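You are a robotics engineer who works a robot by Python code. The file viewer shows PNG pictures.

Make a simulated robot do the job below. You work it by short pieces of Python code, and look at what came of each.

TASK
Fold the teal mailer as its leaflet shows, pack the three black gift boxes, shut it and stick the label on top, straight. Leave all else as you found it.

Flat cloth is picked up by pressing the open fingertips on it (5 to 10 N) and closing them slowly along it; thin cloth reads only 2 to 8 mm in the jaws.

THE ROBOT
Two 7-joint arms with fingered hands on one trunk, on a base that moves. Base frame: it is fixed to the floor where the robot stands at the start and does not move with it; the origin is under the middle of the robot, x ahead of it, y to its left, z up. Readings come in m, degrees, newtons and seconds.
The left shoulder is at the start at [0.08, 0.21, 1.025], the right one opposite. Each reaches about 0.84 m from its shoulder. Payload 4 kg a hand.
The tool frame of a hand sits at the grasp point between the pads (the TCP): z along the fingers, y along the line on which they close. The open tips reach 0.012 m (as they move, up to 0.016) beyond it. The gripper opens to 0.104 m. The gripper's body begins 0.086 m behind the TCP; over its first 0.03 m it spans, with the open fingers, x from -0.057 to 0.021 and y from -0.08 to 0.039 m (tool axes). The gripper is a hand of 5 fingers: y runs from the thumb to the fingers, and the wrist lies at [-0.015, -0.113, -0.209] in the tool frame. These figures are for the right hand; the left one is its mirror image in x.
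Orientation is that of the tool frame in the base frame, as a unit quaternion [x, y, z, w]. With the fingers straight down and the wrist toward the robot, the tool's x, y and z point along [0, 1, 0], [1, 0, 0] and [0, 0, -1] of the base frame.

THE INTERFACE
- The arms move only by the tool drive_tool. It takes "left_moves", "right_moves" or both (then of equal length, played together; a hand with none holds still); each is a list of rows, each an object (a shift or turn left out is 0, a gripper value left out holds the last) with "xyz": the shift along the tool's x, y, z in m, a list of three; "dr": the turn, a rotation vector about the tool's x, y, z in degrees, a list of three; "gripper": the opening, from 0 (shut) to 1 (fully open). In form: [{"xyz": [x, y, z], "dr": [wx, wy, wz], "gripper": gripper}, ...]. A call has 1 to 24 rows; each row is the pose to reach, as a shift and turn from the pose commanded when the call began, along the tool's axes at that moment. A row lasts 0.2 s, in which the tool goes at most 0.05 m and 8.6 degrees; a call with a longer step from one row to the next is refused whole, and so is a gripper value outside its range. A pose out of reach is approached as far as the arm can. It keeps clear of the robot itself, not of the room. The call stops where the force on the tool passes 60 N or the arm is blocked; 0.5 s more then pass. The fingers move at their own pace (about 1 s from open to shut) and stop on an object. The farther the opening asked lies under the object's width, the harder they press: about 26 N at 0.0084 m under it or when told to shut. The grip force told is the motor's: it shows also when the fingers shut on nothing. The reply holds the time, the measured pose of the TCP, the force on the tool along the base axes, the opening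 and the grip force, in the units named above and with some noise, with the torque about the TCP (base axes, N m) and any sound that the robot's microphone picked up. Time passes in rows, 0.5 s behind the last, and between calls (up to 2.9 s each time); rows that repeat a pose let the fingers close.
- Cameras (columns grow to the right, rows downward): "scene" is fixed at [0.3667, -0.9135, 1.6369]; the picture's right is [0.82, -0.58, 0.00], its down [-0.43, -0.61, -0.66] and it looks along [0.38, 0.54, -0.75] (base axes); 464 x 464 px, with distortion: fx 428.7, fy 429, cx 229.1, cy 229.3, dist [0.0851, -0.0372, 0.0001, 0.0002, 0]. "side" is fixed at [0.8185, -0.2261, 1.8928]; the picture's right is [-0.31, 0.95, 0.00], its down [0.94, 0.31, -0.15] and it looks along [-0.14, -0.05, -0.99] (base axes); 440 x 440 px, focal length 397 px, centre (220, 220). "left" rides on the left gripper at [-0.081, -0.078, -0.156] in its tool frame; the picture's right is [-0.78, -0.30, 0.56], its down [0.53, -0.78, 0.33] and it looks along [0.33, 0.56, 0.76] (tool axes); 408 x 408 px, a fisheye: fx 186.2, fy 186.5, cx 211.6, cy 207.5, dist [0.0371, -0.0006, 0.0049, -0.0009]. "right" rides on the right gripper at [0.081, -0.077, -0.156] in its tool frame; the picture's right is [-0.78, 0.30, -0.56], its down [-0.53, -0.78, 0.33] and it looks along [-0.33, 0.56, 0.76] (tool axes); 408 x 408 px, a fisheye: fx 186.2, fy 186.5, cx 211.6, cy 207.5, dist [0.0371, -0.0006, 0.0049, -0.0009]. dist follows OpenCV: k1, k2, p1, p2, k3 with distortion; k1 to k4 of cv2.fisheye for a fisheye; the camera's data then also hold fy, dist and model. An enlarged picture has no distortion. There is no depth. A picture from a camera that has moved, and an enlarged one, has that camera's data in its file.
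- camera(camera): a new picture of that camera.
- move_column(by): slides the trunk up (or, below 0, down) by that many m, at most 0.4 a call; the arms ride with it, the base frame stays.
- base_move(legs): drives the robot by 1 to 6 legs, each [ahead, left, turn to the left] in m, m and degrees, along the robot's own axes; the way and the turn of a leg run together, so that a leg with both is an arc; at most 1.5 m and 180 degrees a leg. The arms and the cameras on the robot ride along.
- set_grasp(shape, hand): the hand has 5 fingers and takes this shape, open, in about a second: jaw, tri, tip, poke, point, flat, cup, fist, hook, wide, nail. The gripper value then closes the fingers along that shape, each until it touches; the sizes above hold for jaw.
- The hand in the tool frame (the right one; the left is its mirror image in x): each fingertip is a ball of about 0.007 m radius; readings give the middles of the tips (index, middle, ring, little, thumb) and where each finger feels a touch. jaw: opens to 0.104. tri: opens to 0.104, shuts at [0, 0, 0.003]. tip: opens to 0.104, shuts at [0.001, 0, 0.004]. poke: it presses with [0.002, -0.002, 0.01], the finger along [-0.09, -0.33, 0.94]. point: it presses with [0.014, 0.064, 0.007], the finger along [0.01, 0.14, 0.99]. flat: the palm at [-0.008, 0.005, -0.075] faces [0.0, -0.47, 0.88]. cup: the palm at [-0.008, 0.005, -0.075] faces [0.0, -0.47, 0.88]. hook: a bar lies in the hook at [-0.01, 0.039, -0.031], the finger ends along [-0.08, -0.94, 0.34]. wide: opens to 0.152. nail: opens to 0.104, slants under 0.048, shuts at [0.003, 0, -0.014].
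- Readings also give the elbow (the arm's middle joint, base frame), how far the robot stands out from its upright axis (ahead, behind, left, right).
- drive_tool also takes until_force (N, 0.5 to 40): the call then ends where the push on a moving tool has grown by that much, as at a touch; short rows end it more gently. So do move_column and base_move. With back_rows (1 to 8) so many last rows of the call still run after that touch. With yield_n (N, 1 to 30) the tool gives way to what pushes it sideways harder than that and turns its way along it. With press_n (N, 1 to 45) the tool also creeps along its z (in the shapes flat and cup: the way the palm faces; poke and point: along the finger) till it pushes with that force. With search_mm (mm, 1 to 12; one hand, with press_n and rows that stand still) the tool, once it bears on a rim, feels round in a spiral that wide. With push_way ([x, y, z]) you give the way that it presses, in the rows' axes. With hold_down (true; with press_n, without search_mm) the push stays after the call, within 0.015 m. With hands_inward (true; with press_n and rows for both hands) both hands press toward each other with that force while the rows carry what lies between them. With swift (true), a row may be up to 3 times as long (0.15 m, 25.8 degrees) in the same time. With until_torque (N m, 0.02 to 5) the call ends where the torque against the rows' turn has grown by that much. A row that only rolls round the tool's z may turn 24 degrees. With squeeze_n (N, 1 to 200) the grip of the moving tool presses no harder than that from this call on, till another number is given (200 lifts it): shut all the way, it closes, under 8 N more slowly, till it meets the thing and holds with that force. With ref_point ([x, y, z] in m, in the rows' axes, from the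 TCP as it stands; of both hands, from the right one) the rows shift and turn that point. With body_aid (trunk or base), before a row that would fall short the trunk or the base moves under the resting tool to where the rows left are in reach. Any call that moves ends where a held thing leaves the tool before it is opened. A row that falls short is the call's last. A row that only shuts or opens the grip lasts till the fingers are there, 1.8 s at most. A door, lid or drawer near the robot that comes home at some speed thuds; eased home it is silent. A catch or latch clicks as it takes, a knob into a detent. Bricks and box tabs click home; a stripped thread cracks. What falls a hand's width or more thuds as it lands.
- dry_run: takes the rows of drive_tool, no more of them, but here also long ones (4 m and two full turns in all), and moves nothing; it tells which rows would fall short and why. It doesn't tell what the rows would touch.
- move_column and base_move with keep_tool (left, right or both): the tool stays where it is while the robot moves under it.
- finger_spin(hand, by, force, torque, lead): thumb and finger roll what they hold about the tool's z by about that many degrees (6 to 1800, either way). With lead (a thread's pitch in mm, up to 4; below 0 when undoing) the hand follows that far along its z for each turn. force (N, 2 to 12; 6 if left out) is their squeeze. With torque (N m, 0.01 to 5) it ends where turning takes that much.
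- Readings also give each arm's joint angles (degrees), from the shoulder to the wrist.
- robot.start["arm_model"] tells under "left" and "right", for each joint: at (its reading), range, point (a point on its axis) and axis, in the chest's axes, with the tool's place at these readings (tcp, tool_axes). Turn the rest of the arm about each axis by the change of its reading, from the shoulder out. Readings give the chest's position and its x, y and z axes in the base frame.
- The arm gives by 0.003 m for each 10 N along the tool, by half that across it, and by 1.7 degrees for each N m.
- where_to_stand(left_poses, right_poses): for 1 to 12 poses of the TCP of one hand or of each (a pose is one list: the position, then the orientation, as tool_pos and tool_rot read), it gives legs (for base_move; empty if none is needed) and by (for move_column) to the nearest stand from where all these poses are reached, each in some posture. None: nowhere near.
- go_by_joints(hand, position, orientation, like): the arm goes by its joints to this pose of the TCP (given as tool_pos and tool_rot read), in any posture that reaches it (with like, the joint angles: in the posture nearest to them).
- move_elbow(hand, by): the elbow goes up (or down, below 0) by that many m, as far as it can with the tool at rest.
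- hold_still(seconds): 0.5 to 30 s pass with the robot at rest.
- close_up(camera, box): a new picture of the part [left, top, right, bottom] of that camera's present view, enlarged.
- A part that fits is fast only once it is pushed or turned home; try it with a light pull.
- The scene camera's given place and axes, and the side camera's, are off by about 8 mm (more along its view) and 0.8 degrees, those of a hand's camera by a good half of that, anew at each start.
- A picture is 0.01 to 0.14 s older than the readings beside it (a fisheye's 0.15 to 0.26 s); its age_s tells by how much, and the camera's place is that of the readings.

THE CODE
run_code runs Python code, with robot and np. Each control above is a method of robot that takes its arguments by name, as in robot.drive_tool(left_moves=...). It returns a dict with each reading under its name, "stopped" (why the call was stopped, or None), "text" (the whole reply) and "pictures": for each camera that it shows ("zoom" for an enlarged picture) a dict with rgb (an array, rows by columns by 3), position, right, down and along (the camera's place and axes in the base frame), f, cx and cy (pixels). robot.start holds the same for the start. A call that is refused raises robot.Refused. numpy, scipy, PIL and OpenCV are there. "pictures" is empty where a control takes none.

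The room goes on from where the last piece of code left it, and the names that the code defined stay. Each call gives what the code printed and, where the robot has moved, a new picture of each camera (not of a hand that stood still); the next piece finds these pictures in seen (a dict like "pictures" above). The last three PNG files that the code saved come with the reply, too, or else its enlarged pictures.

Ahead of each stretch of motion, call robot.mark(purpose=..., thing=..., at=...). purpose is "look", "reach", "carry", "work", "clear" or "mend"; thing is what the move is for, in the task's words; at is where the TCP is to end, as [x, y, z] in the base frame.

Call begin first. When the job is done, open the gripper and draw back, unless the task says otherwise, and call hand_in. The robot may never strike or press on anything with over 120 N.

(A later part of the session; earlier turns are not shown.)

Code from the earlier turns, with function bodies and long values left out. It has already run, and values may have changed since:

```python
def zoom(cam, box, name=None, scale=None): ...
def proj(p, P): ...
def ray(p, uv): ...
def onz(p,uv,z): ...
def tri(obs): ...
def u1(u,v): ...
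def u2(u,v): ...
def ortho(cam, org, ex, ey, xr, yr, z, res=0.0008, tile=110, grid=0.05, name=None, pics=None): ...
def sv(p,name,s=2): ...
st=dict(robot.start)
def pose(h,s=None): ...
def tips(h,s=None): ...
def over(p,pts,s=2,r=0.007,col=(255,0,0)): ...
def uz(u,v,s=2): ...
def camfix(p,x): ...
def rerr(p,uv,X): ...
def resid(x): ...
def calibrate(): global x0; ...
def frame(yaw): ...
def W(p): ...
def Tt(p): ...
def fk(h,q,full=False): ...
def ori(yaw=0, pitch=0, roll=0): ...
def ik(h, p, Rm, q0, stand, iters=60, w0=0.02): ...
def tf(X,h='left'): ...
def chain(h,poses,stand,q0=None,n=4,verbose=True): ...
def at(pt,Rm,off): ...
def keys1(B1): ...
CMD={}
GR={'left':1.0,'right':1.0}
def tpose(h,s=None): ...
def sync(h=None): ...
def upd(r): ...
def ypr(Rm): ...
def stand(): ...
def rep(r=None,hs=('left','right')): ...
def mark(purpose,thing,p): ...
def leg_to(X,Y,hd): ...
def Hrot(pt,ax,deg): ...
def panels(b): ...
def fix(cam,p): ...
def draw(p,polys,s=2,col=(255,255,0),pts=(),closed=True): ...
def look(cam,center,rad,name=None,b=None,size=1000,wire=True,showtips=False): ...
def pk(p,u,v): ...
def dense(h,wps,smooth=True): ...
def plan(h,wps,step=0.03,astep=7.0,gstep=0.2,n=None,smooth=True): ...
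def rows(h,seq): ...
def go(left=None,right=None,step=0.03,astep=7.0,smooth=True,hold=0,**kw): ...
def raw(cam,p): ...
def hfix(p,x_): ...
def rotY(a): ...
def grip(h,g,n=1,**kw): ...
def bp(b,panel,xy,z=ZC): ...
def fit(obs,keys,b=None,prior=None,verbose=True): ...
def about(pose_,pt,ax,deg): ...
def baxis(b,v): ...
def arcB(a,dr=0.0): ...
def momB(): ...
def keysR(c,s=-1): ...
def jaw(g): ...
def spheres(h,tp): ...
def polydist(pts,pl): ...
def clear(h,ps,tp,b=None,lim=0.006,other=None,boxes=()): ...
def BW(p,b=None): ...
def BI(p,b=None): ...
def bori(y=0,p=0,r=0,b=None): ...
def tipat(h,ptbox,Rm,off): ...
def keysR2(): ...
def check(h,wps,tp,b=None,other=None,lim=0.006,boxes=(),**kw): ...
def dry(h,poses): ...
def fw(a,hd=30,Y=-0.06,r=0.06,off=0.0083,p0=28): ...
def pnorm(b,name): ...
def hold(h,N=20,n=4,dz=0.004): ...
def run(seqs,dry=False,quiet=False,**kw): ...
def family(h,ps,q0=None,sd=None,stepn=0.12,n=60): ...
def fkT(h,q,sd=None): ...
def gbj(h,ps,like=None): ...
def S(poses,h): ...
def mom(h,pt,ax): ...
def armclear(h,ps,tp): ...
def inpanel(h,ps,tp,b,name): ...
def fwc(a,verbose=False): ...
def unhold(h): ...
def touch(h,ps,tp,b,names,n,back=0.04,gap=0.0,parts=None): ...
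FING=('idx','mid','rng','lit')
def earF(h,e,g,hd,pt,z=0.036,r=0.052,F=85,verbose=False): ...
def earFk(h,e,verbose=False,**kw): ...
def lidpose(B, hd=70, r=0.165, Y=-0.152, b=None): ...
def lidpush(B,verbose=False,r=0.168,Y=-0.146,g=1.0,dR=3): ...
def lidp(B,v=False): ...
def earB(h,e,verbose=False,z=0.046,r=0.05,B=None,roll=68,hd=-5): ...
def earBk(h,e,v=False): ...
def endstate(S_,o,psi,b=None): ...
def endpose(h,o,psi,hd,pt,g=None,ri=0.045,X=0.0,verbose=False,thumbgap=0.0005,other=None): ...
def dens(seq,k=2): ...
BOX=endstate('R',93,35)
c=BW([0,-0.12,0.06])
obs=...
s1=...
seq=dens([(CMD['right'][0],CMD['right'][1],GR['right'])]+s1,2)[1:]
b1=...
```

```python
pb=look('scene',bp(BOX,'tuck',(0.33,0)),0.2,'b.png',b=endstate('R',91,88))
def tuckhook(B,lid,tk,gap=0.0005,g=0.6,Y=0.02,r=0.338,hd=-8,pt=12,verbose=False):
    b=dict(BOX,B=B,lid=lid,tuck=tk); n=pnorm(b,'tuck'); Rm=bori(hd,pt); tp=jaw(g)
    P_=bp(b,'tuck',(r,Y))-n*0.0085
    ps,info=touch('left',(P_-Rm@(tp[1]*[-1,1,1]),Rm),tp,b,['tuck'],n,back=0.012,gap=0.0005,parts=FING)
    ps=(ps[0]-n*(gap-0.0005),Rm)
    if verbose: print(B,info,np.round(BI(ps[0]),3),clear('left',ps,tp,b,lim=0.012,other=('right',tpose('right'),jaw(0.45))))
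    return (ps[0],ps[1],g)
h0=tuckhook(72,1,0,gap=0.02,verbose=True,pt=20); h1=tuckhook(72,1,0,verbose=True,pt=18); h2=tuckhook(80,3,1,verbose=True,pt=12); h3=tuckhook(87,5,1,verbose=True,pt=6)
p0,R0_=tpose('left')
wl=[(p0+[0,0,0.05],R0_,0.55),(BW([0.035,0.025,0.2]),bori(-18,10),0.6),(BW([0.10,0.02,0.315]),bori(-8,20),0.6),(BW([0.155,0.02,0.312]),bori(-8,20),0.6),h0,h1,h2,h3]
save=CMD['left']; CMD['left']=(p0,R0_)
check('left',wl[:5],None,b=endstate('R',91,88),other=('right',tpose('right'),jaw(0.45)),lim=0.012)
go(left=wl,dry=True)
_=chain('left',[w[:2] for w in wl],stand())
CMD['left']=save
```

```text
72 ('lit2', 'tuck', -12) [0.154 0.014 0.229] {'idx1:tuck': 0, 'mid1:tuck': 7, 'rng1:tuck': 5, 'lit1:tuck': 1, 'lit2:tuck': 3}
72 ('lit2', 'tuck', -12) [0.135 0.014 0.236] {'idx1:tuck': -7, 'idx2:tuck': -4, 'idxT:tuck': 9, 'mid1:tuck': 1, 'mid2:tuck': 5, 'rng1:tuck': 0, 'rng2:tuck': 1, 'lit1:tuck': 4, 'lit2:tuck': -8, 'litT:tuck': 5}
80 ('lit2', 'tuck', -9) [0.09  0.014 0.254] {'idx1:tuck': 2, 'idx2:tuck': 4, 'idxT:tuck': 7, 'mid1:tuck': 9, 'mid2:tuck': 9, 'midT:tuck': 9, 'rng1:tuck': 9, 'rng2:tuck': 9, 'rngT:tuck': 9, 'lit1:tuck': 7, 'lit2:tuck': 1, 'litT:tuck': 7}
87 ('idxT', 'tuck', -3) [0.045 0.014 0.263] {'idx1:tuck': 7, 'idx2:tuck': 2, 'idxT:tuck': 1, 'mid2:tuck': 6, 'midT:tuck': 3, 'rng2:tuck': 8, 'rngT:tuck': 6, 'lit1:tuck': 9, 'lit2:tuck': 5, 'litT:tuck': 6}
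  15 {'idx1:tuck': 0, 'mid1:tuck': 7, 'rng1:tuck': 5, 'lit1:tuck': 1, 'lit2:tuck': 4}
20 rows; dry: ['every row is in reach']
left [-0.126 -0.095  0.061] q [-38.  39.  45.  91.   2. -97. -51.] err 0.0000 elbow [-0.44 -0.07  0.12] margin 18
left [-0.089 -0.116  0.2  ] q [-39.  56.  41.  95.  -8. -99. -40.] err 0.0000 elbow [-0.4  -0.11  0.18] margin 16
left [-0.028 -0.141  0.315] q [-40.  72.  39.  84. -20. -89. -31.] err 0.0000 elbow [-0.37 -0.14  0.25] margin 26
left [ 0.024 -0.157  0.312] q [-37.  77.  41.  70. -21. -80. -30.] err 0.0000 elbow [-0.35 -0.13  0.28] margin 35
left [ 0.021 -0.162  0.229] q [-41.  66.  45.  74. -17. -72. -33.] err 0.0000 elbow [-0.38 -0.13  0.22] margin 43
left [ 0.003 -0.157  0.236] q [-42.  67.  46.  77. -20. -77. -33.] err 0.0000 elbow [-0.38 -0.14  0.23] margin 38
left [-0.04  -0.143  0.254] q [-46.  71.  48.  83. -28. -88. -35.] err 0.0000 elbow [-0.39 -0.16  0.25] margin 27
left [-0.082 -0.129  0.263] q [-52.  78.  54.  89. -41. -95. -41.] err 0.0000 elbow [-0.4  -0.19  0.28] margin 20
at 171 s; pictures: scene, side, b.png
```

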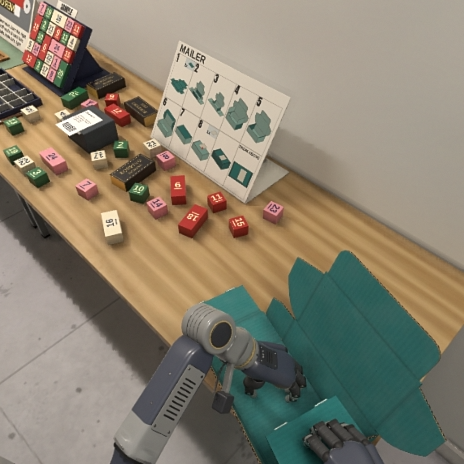

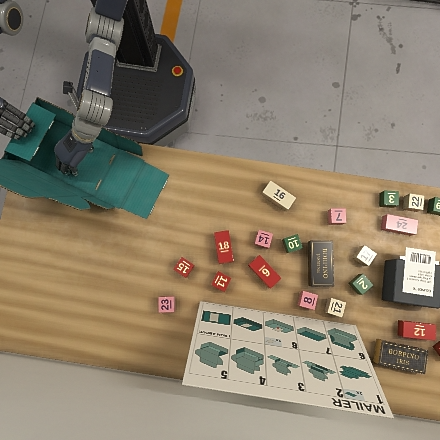

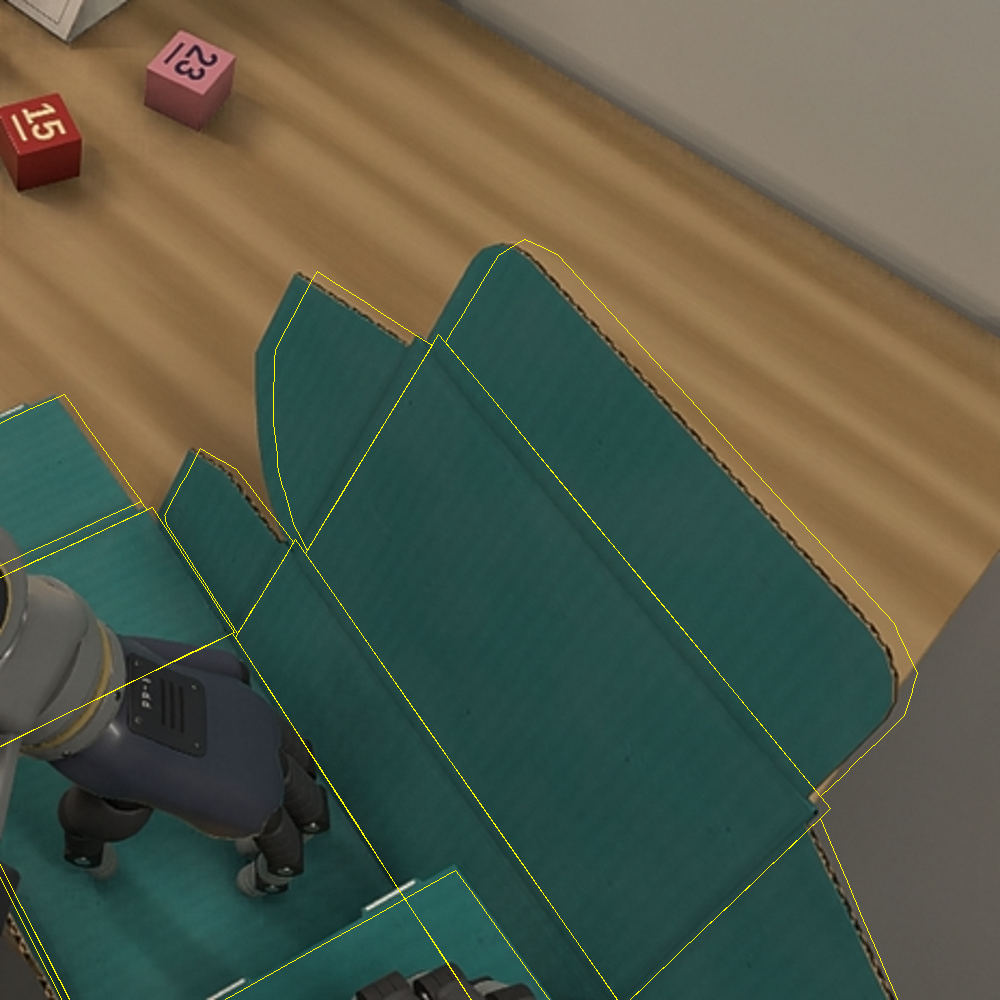

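```python
obs=[(pb,(298,273),'dL',(0.272,0.180)),(pb,(255,352),'dL',(0.220,0.180)),(pb,(410,345),'dL',(0.297,0.1115)),(pb,(190,450),'eBL',(0.136,0.1915)),(pb,(811,802),'tuck',(0.3035,-0.107)),(pb,(286,545),'eBL',(0.1525,0.1197))]
b1=fit(obs,['B','lid'],BOX); BOX.update(B=b1['B'],lid=b1['lid'])
B0=BOX['B']+BOX['lid']-1
kw=dict(r=0.350,hd=-3,verbose=True)
h0=tuckhook(B0,1,0,gap=0.018,pt=-8,**kw); h1=tuckhook(B0,1,0,pt=-8,**kw); h2=tuckhook(81,3,1,pt=-2,**kw); h3=tuckhook(87,4,1,pt=2,**kw)
p0,R0_=tpose('left')
wl=[(p0+[0,0,0.05],R0_,0.55),(BW([0.03,0.025,0.2]),bori(-16,0),0.6),(BW([0.085,0.02,0.305]),bori(-5,-5),0.6),(h0[0]+bori(0,0)@[0,0.004,-0.062],h0[1],0.6),h0,h1,h2,h3]
save=CMD['left']; CMD['left']=(p0,R0_)
check('left',wl[:5],None,b=endstate('R',91,88),other=('right',tpose('right'),jaw(0.45)),lim=0.012)
go(left=wl,dry=True)
_=chain('left',[w[:2] for w in wl],stand())
CMD['left']=save
```

```text
{'B': (77.4372, 0.9), 'lid': (-3.1023, 1.5)}
res mm [1.2 2.5 2.5 0.9 3.6 2. ]
73.3349 ('lit2', 'tuck', -3) [0.141 0.011 0.265] {}
73.3349 ('lit2', 'tuck', -3) [0.125 0.011 0.27 ] {'idx2:tuck': 3, 'idxT:tuck': 2, 'mid2:tuck': 6, 'midT:tuck': 3, 'rng2:tuck': 6, 'rngT:tuck': 4, 'lit2:tuck': 1, 'litT:tuck': 2}
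81 ('idxT', 'tuck', -1) [0.079 0.011 0.277] {'idx2:tuck': 2, 'idxT:tuck': 0, 'mid2:tuck': 5, 'midT:tuck': 1, 'rng2:tuck': 5, 'rngT:tuck': 3, 'lit2:tuck': 1, 'litT:tuck': 2}
87 ('idxT', 'tuck', -1) [0.047 0.011 0.277] {'idx2:tuck': 2, 'idxT:tuck': 1, 'mid2:tuck': 5, 'midT:tuck': 1, 'rng2:tuck': 6, 'rngT:tuck': 3, 'lit2:tuck': 2, 'litT:tuck': 3}
18 rows; dry: ['every row is in reach']
left [-0.126 -0.095  0.061] q [-38.  39.  45.  91.   2. -97. -51.] err 0.0000 elbow [-0.44 -0.07  0.12] margin 18
left [-0.094 -0.115  0.2  ] q [ -40.   62.   41.   88.  -20. -104.  -39.] err 0.0000 elbow [-0.38 -0.13  0.21] margin 11
left [-0.043 -0.136  0.305] q [ -39.   88.   44.   61.  -44. -100.  -27.] err 0.0000 elbow [-0.35 -0.15  0.33] margin 15
left [ 0.012 -0.163  0.327] q [-29. 100.  47.  29. -48. -90. -13.] err 0.0000 elbow [-0.32 -0.11  0.4 ] margin 24
left [ 0.008 -0.162  0.265] q [-34.  91.  51.  40. -49. -87. -18.] err 0.0000 elbow [-0.33 -0.13  0.35] margin 28
left [-0.008 -0.157  0.27 ] q [-38.  91.  54.  47. -53. -89. -21.] err 0.0000 elbow [-0.34 -0.15  0.35] margin 26
left [-0.051 -0.143  0.277] q [-49.  89.  59.  70. -57. -89. -32.] err 0.0000 elbow [-0.39 -0.19  0.34] margin 26
left [-0.082 -0.133  0.277] q [-57.  90.  64.  83. -60. -87. -40.] err 0.0000 elbow [-0.42 -0.21  0.35] margin 28
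at 171 s; pictures: scene, side
```

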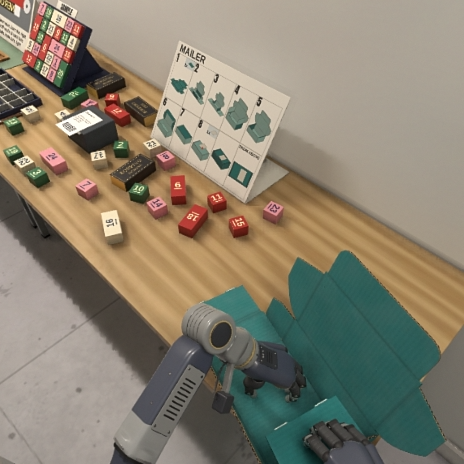

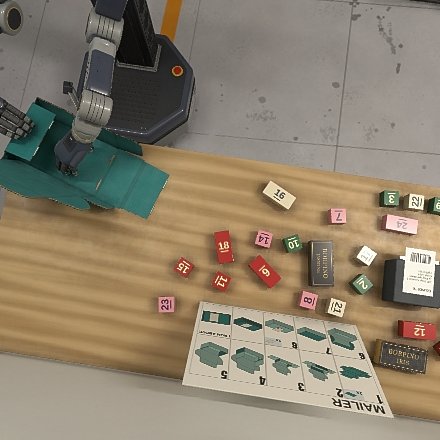

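```python
BOX.update(B=75,lid=0.5)
pa=look('side',c,0.13); pc=look('left',c,0.09)
obs=[(pa,(668,331),'iR',(-0.0705,-0.283)),(pa,(358,883),'iR',(0.0705,-0.283)),(pa,(388,187),'iR',(-0.074,-0.207)),(pa,(53,752),'iR',(0.074,-0.207)),(pc,(279,762),'iR',(-0.0705,-0.283)),(pc,(457,495),'iR',(-0.074,-0.207))]
b1=fit(obs,['oR','iR'],dict(BOX,oR=91,sR=35,iR=50))
print(np.round(inpanel('right',tpose('right'),np.array(st['right_fingertips']),b1,'iR'),4))
s1=[endpose('right',88,96,90,27,0.47,0.040,verbose=True),endpose('right',87,110,90,23,None,0.041,verbose=True),endpose('right',88,125,90,18,None,0.043,verbose=True)]
for p in s1: print(np.round(BI(p[0]),4))
print(np.round(BI(tpose('right')[0]),4))
seq=dens([(CMD['right'][0],CMD['right'][1],GR['right'])]+s1,2)[1:]
if run({'right':list(seq)},dry=True):
    mark('work','inner wall of the right end',seq[-1][0])
    r=run({'right':list(seq)},until_force=18)
    b1=endstate('R',88,125)
    pa=look('side',c,0.13,'a.png',b=b1,showtips=True); pr=look('right',c,0.11,'b.png',b=b1,wire=False); pc=look('left',c,0.09,'c.png',b=b1)
```

```text
{'oR': (91.9162, 0.5), 'iR': (49.2627, 1.5)}
res mm [0.7 1.9 1.2 0.5 1.3 5. ]
[[-0.0162 -0.2417 -0.0078]
 [ 0.0014 -0.2416 -0.0066]
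 [ 0.0176 -0.2409 -0.0108]
 [ 0.034  -0.2376 -0.0231]
 [-0.0088 -0.1842  0.0195]]
88 96 g 0.47 ('midT', 'iR', 0) ri [0.04  0.04  0.039] thumb [-0.011 -0.138  0.062] {'idxT:iR': 1, 'midT:iR': 1}
87 110 g 0.42 ('midT', 'iR', 0) ri [0.041 0.041 0.039] thumb [-0.011 -0.134  0.058] {'thbT:oR': 1, 'idxT:iR': 1, 'midT:iR': 1}
88 125 g 0.40 ('midT', 'iR', 0) ri [0.043 0.043 0.041] thumb [-0.011 -0.133  0.05 ] {'thbT:oR': 1, 'idxT:iR': 1, 'midT:iR': 0, 'rngT:iR': 4}
[-0.011  -0.1102  0.0786]
[-0.011  -0.108   0.0717]
[-0.011  -0.1067  0.0614]
[-0.0095 -0.1106  0.0826]
6 rows; dry: ['every row is in reach']
t 172.9 stopped: stopped in row 6 (right hand): the force on the tool changed by as much as was asked; the commanded pose now lies on the row's line, as far along as the tool got ['left_touch: [[-0.0089, 0.0362, 0.0119], [0.012, 0.0333, 0.0111], -, -, [-0.0035, -0.0368, 0.0107]]', 'right_touch: [-, [-0.008, 0.027, 0.0121], -, -, -]', "right joints allow a turn about the tool's z of: [140.0, -150.0]", "stopped in row 6 (right hand): the force on the tool changed by as much as was asked; the commanded pose now lies on the row's line, as far along as the tool got"]
   right [-0.1719 -0.2289  0.0831] [71.9 24.7 -0.8] F [-1.3 -0.4  6. ] open 0.0421 ff 0.1 q [4, 23, 4, 93, 59, -94, -63]
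at 173 s; pictures: scene, right, side, a.png, b.png, c.png
```

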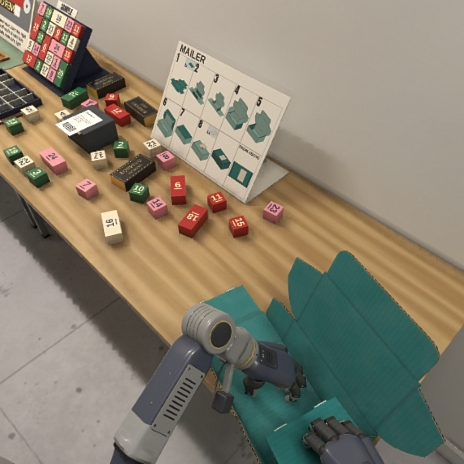

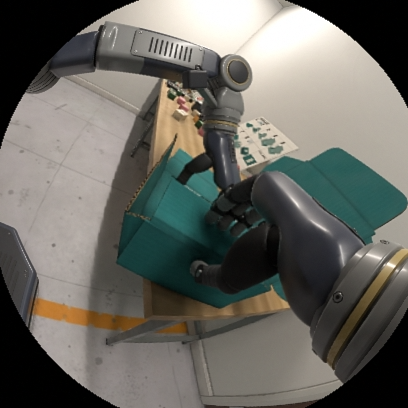

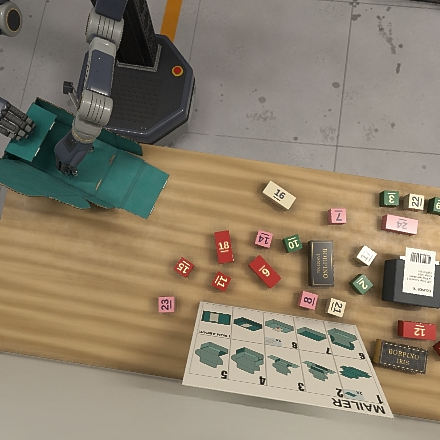

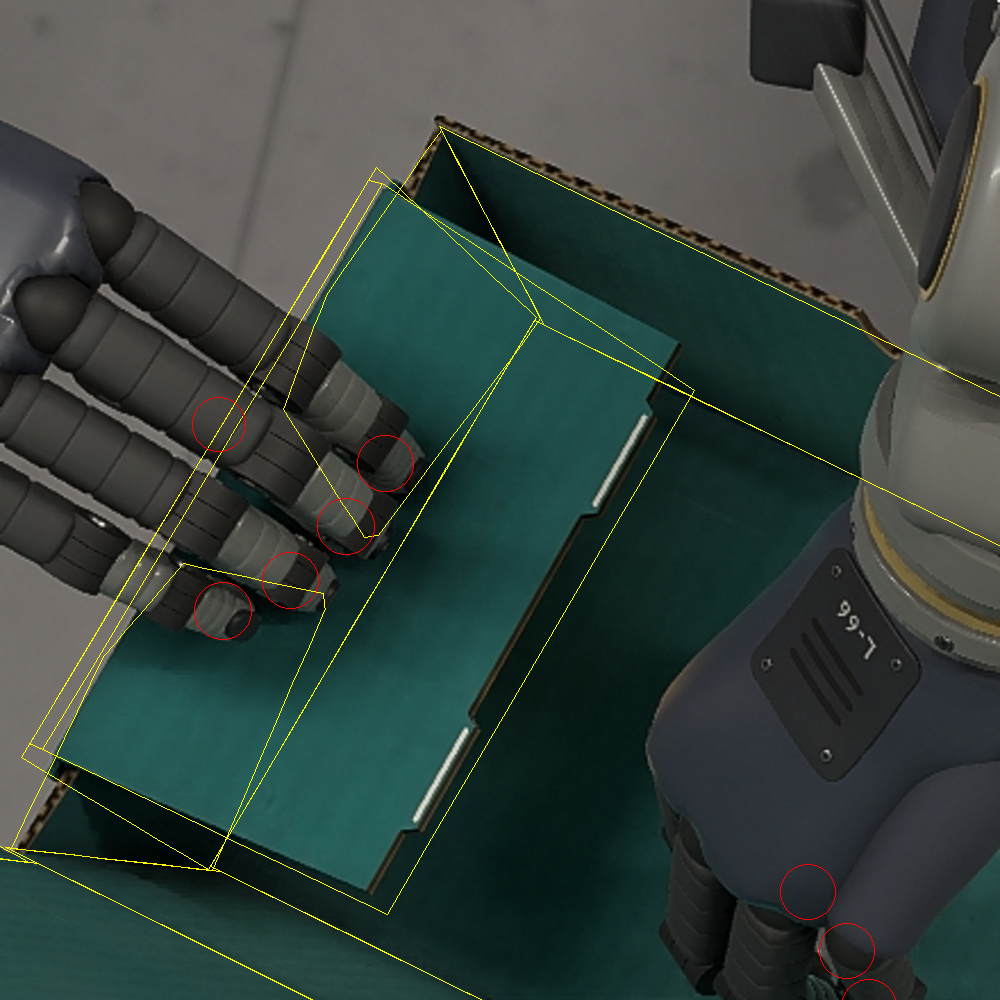

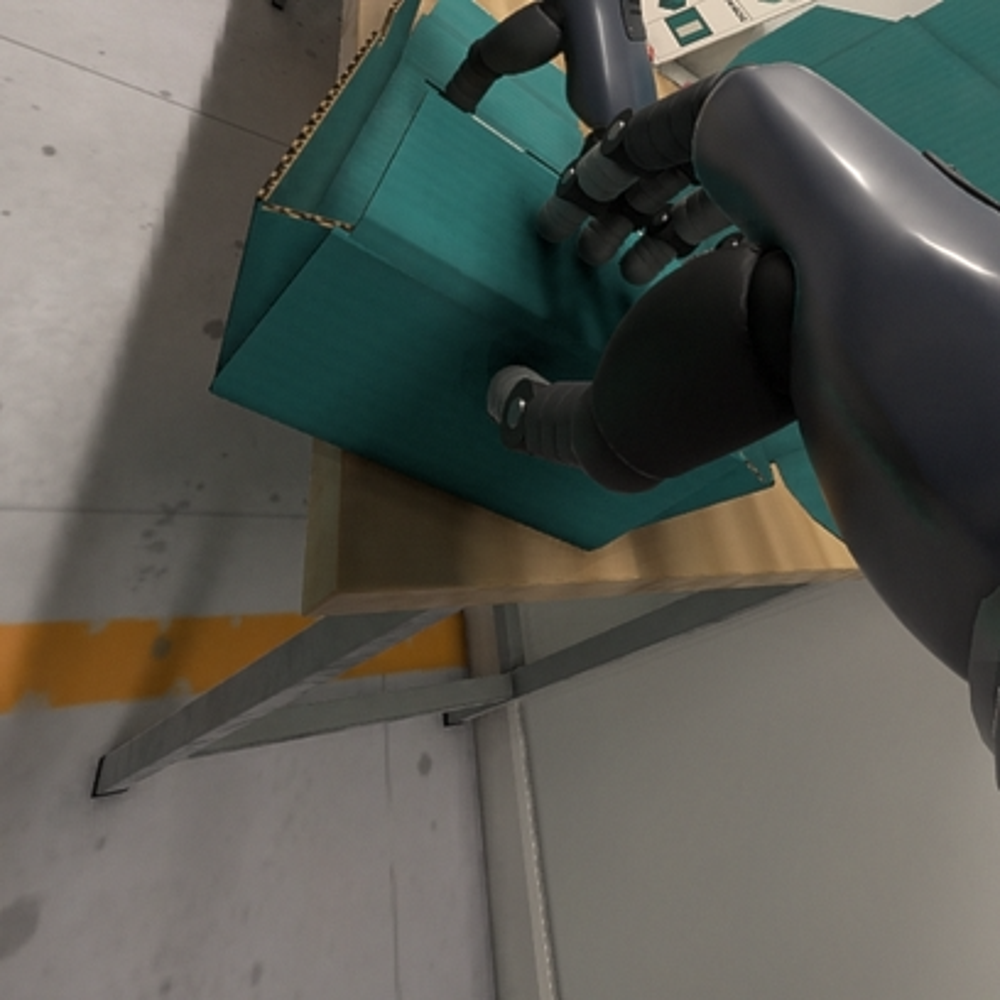

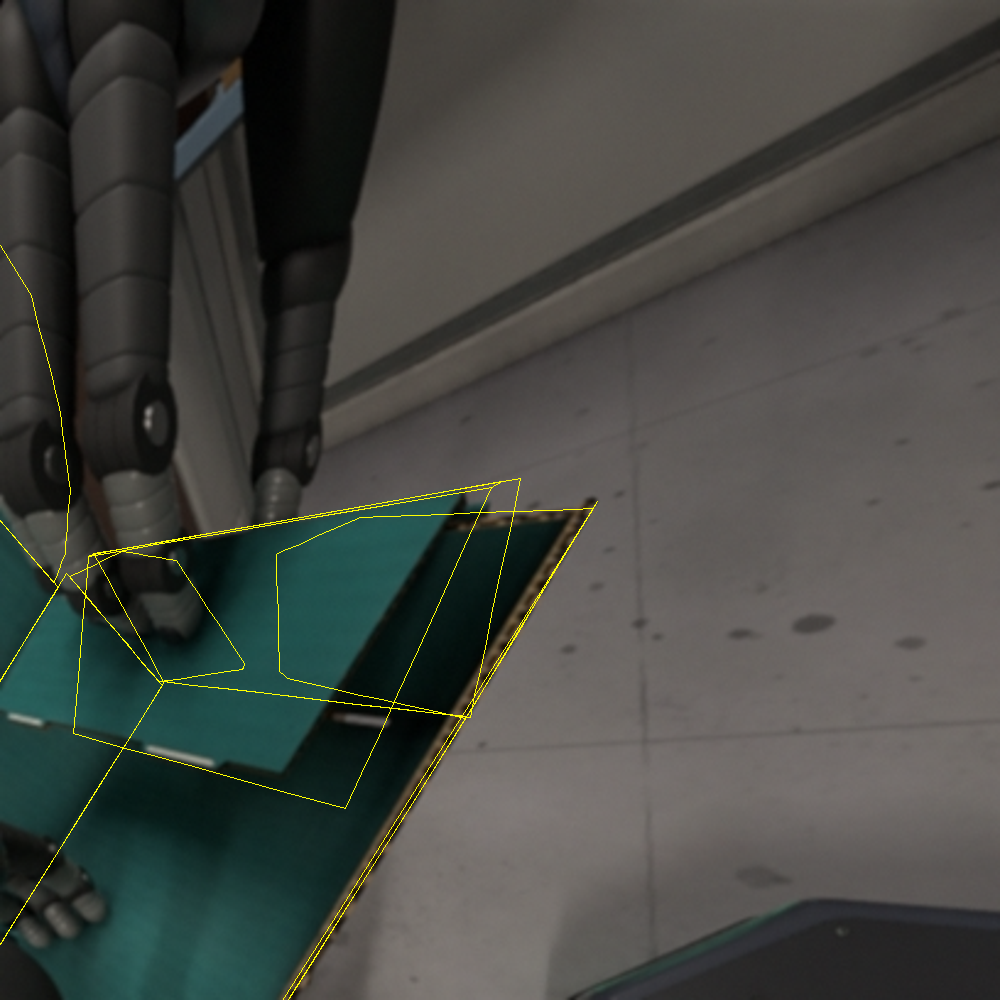

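```python
pb=look('scene',bp(BOX,'tuck',(0.33,0)),0.2,'b.png',b=endstate('R',91,88))
kw=dict(r=0.354,hd=-3,verbose=True)
h0=tuckhook(75,0.5,0,gap=0.016,pt=0,**kw); h1=tuckhook(75,0.5,0,pt=0,**kw); h2=tuckhook(81,2.5,1,pt=2,**kw); h3=tuckhook(87,4,1,pt=4,**kw)
p0,R0_=tpose('left')
wl=[(p0+[0,0,0.05],R0_,0.55),(BW([0.025,0.025,0.2]),bori(-16,2),0.6),(BW([0.07,0.02,0.305]),bori(-5,0),0.6),(h0[0]+bori(0,0)@[0,0.0,-0.048],h0[1],0.6),h0,h1,h2,h3]
save=CMD['left']; CMD['left']=(p0,R0_)
check('left',wl[:5],None,b=endstate('R',91,88),other=('right',tpose('right'),jaw(0.45)),lim=0.012)
ok=go(left=wl,dry=True)
CMD['left']=save
```

```text
75 ('lit2', 'tuck', -5) [0.136 0.011 0.266] {}
75 ('lit2', 'tuck', -5) [0.121 0.011 0.27 ] {'idx2:tuck': 4, 'idxT:tuck': 4, 'mid2:tuck': 7, 'midT:tuck': 5, 'rng2:tuck': 7, 'rngT:tuck': 6, 'lit2:tuck': 1, 'litT:tuck': 2}
81 ('lit2', 'tuck', -2) [0.082 0.011 0.278] {'idx2:tuck': 2, 'idxT:tuck': 1, 'mid2:tuck': 5, 'midT:tuck': 2, 'rng2:tuck': 5, 'rngT:tuck': 3, 'lit2:tuck': 1, 'litT:tuck': 1}
87 ('idxT', 'tuck', -1) [0.047 0.011 0.28 ] {'idx2:tuck': 2, 'idxT:tuck': 0, 'mid2:tuck': 5, 'midT:tuck': 1, 'rng2:tuck': 5, 'rngT:tuck': 3, 'lit2:tuck': 2, 'litT:tuck': 2}
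  11 {'midT:tuck': 9}
18 rows; dry: ['every row is in reach']
at 173 s; pictures: scene, side, b.png
```

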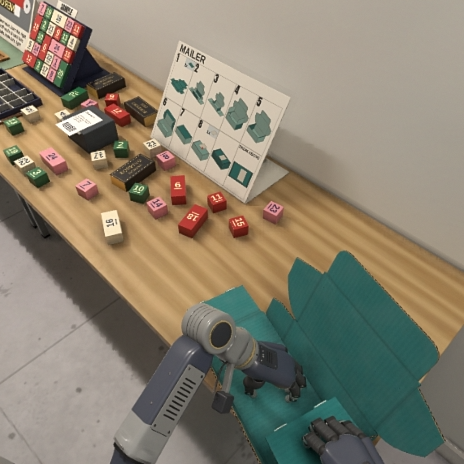

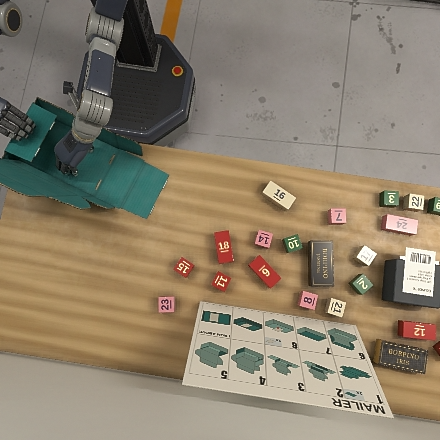

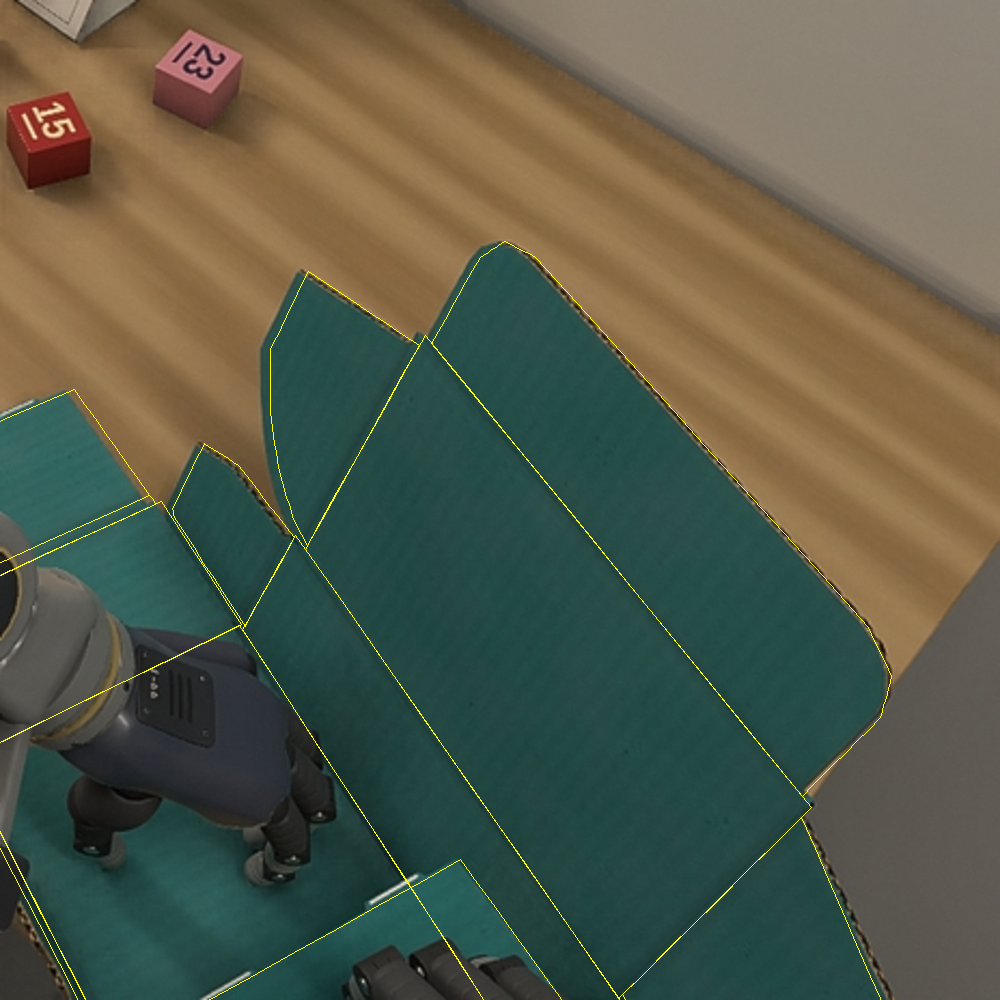

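```python
unhold('left')
wl[2]=(wl[2][0]+[0,0,0.005],)+wl[2][1:]
mark('work','back wall of the mailer',h3[0])
r=go(left=wl)
rep(hs=['right'])
b1=endstate('R',91,90,dict(BOX,B=87,lid=4,tuck=1))
pa=look('side',c,0.15,'a.png',b=b1,showtips=True); pb=look('scene',BW([0,0,0.12]),0.24,'b.png',b=b1); pr=look('right',c,0.12,'c.png',b=b1,wire=False)
```

```text
!! off left [ 0.005  -0.0067 -0.0047] 1.8
t 177.0 stopped: None ['left_touch: [[-0.0068, 0.0335, 0.004], [0.0109, 0.0316, 0.0035], -, -, -]', 'right_touch: [-, [-0.0115, 0.0257, 0.012], -, -, -]', "left joints allow a turn about the tool's z of: [100.0, -110.0]"]
   left [-0.0767 -0.1398  0.2751] [-20.8   2.3   0.6] F [ 1.5  0.3 -0.4] open 0.0627 ff 0.0 q [-39, 71, 29, 82, -27, -104, -21]
t 177.0 stopped: None ['left_touch: [[-0.0068, 0.0335, 0.004], [0.0109, 0.0316, 0.0035], -, -, -]', 'right_touch: [-, [-0.0115, 0.0257, 0.012], -, -, -]', "left joints allow a turn about the tool's z of: [100.0, -110.0]"]
   right [-0.171  -0.2278  0.0816] [72.1 24.6 -0.7] F [-1.7  0.5  6.2] open 0.0424 ff 0.0 q [4, 23, 4, 94, 59, -95, -63]
at 177 s; pictures: scene, left, side, a.png, b.png, c.png
```

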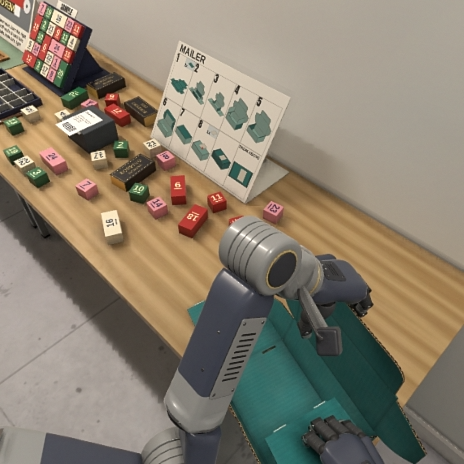

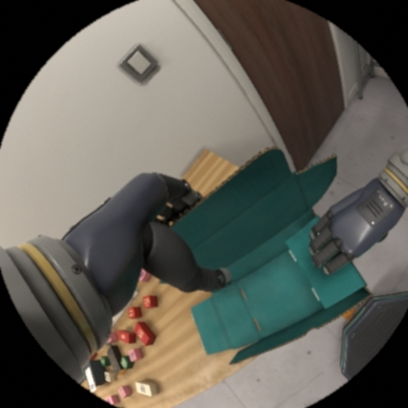

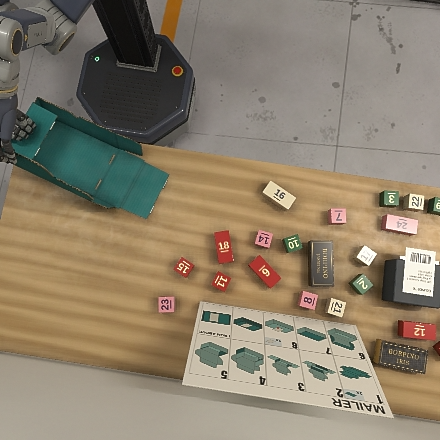

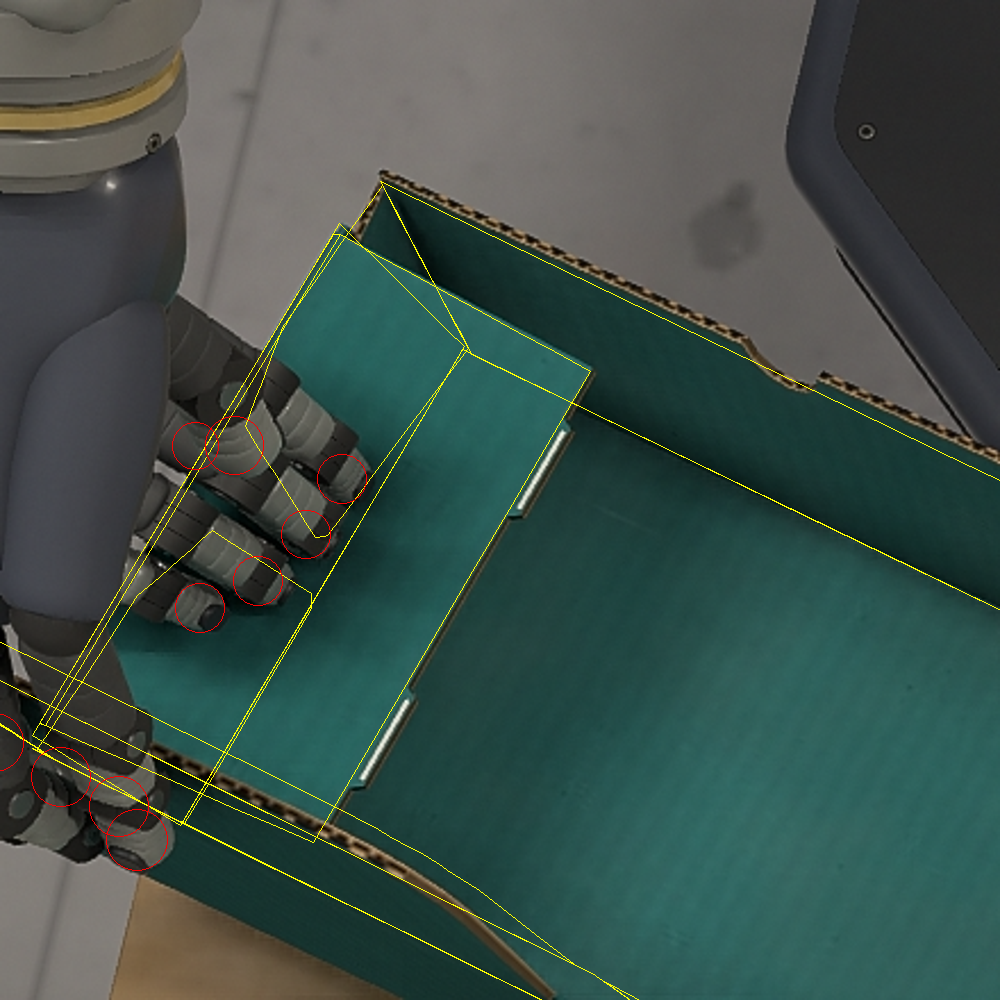

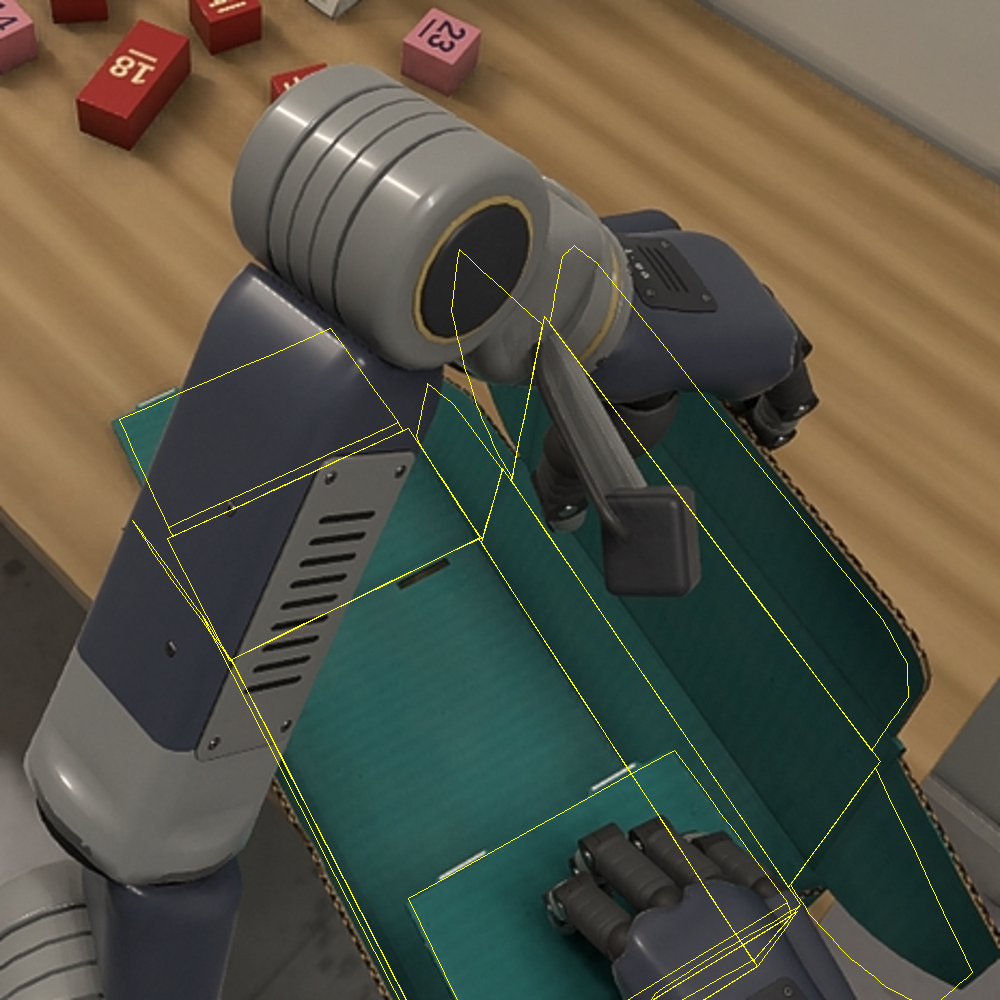

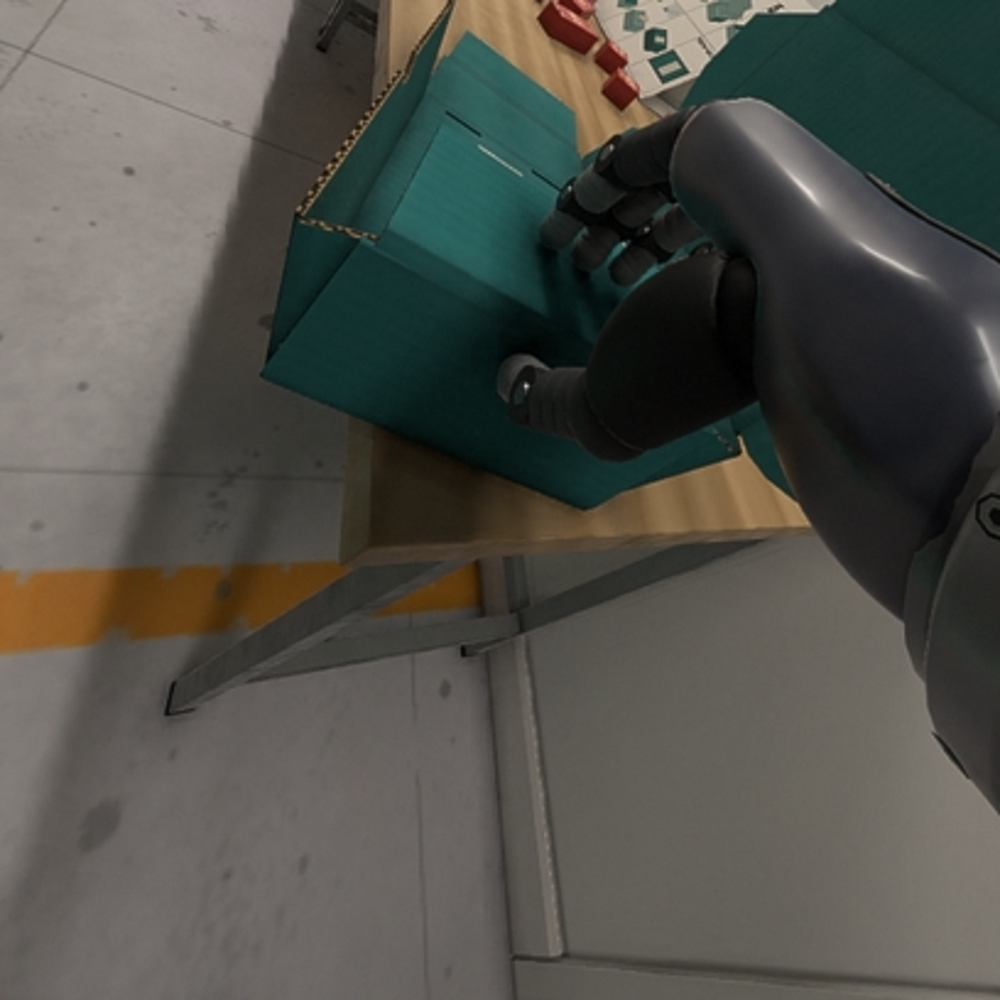

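```python
pl=look('left',BW([0.02,-0.03,0.08]),0.2,'a.png',b=b1,wire=False)
pb=look('scene',BW([0.07,-0.11,0.08]),0.08,'b.png',b=b1,wire=False)
pa=look('side',BW([0.08,0.15,0.08]),0.14,'c.png',b=b1,wire=True)
```

```text
at 177 s; pictures: a.png, b.png, c.png
```

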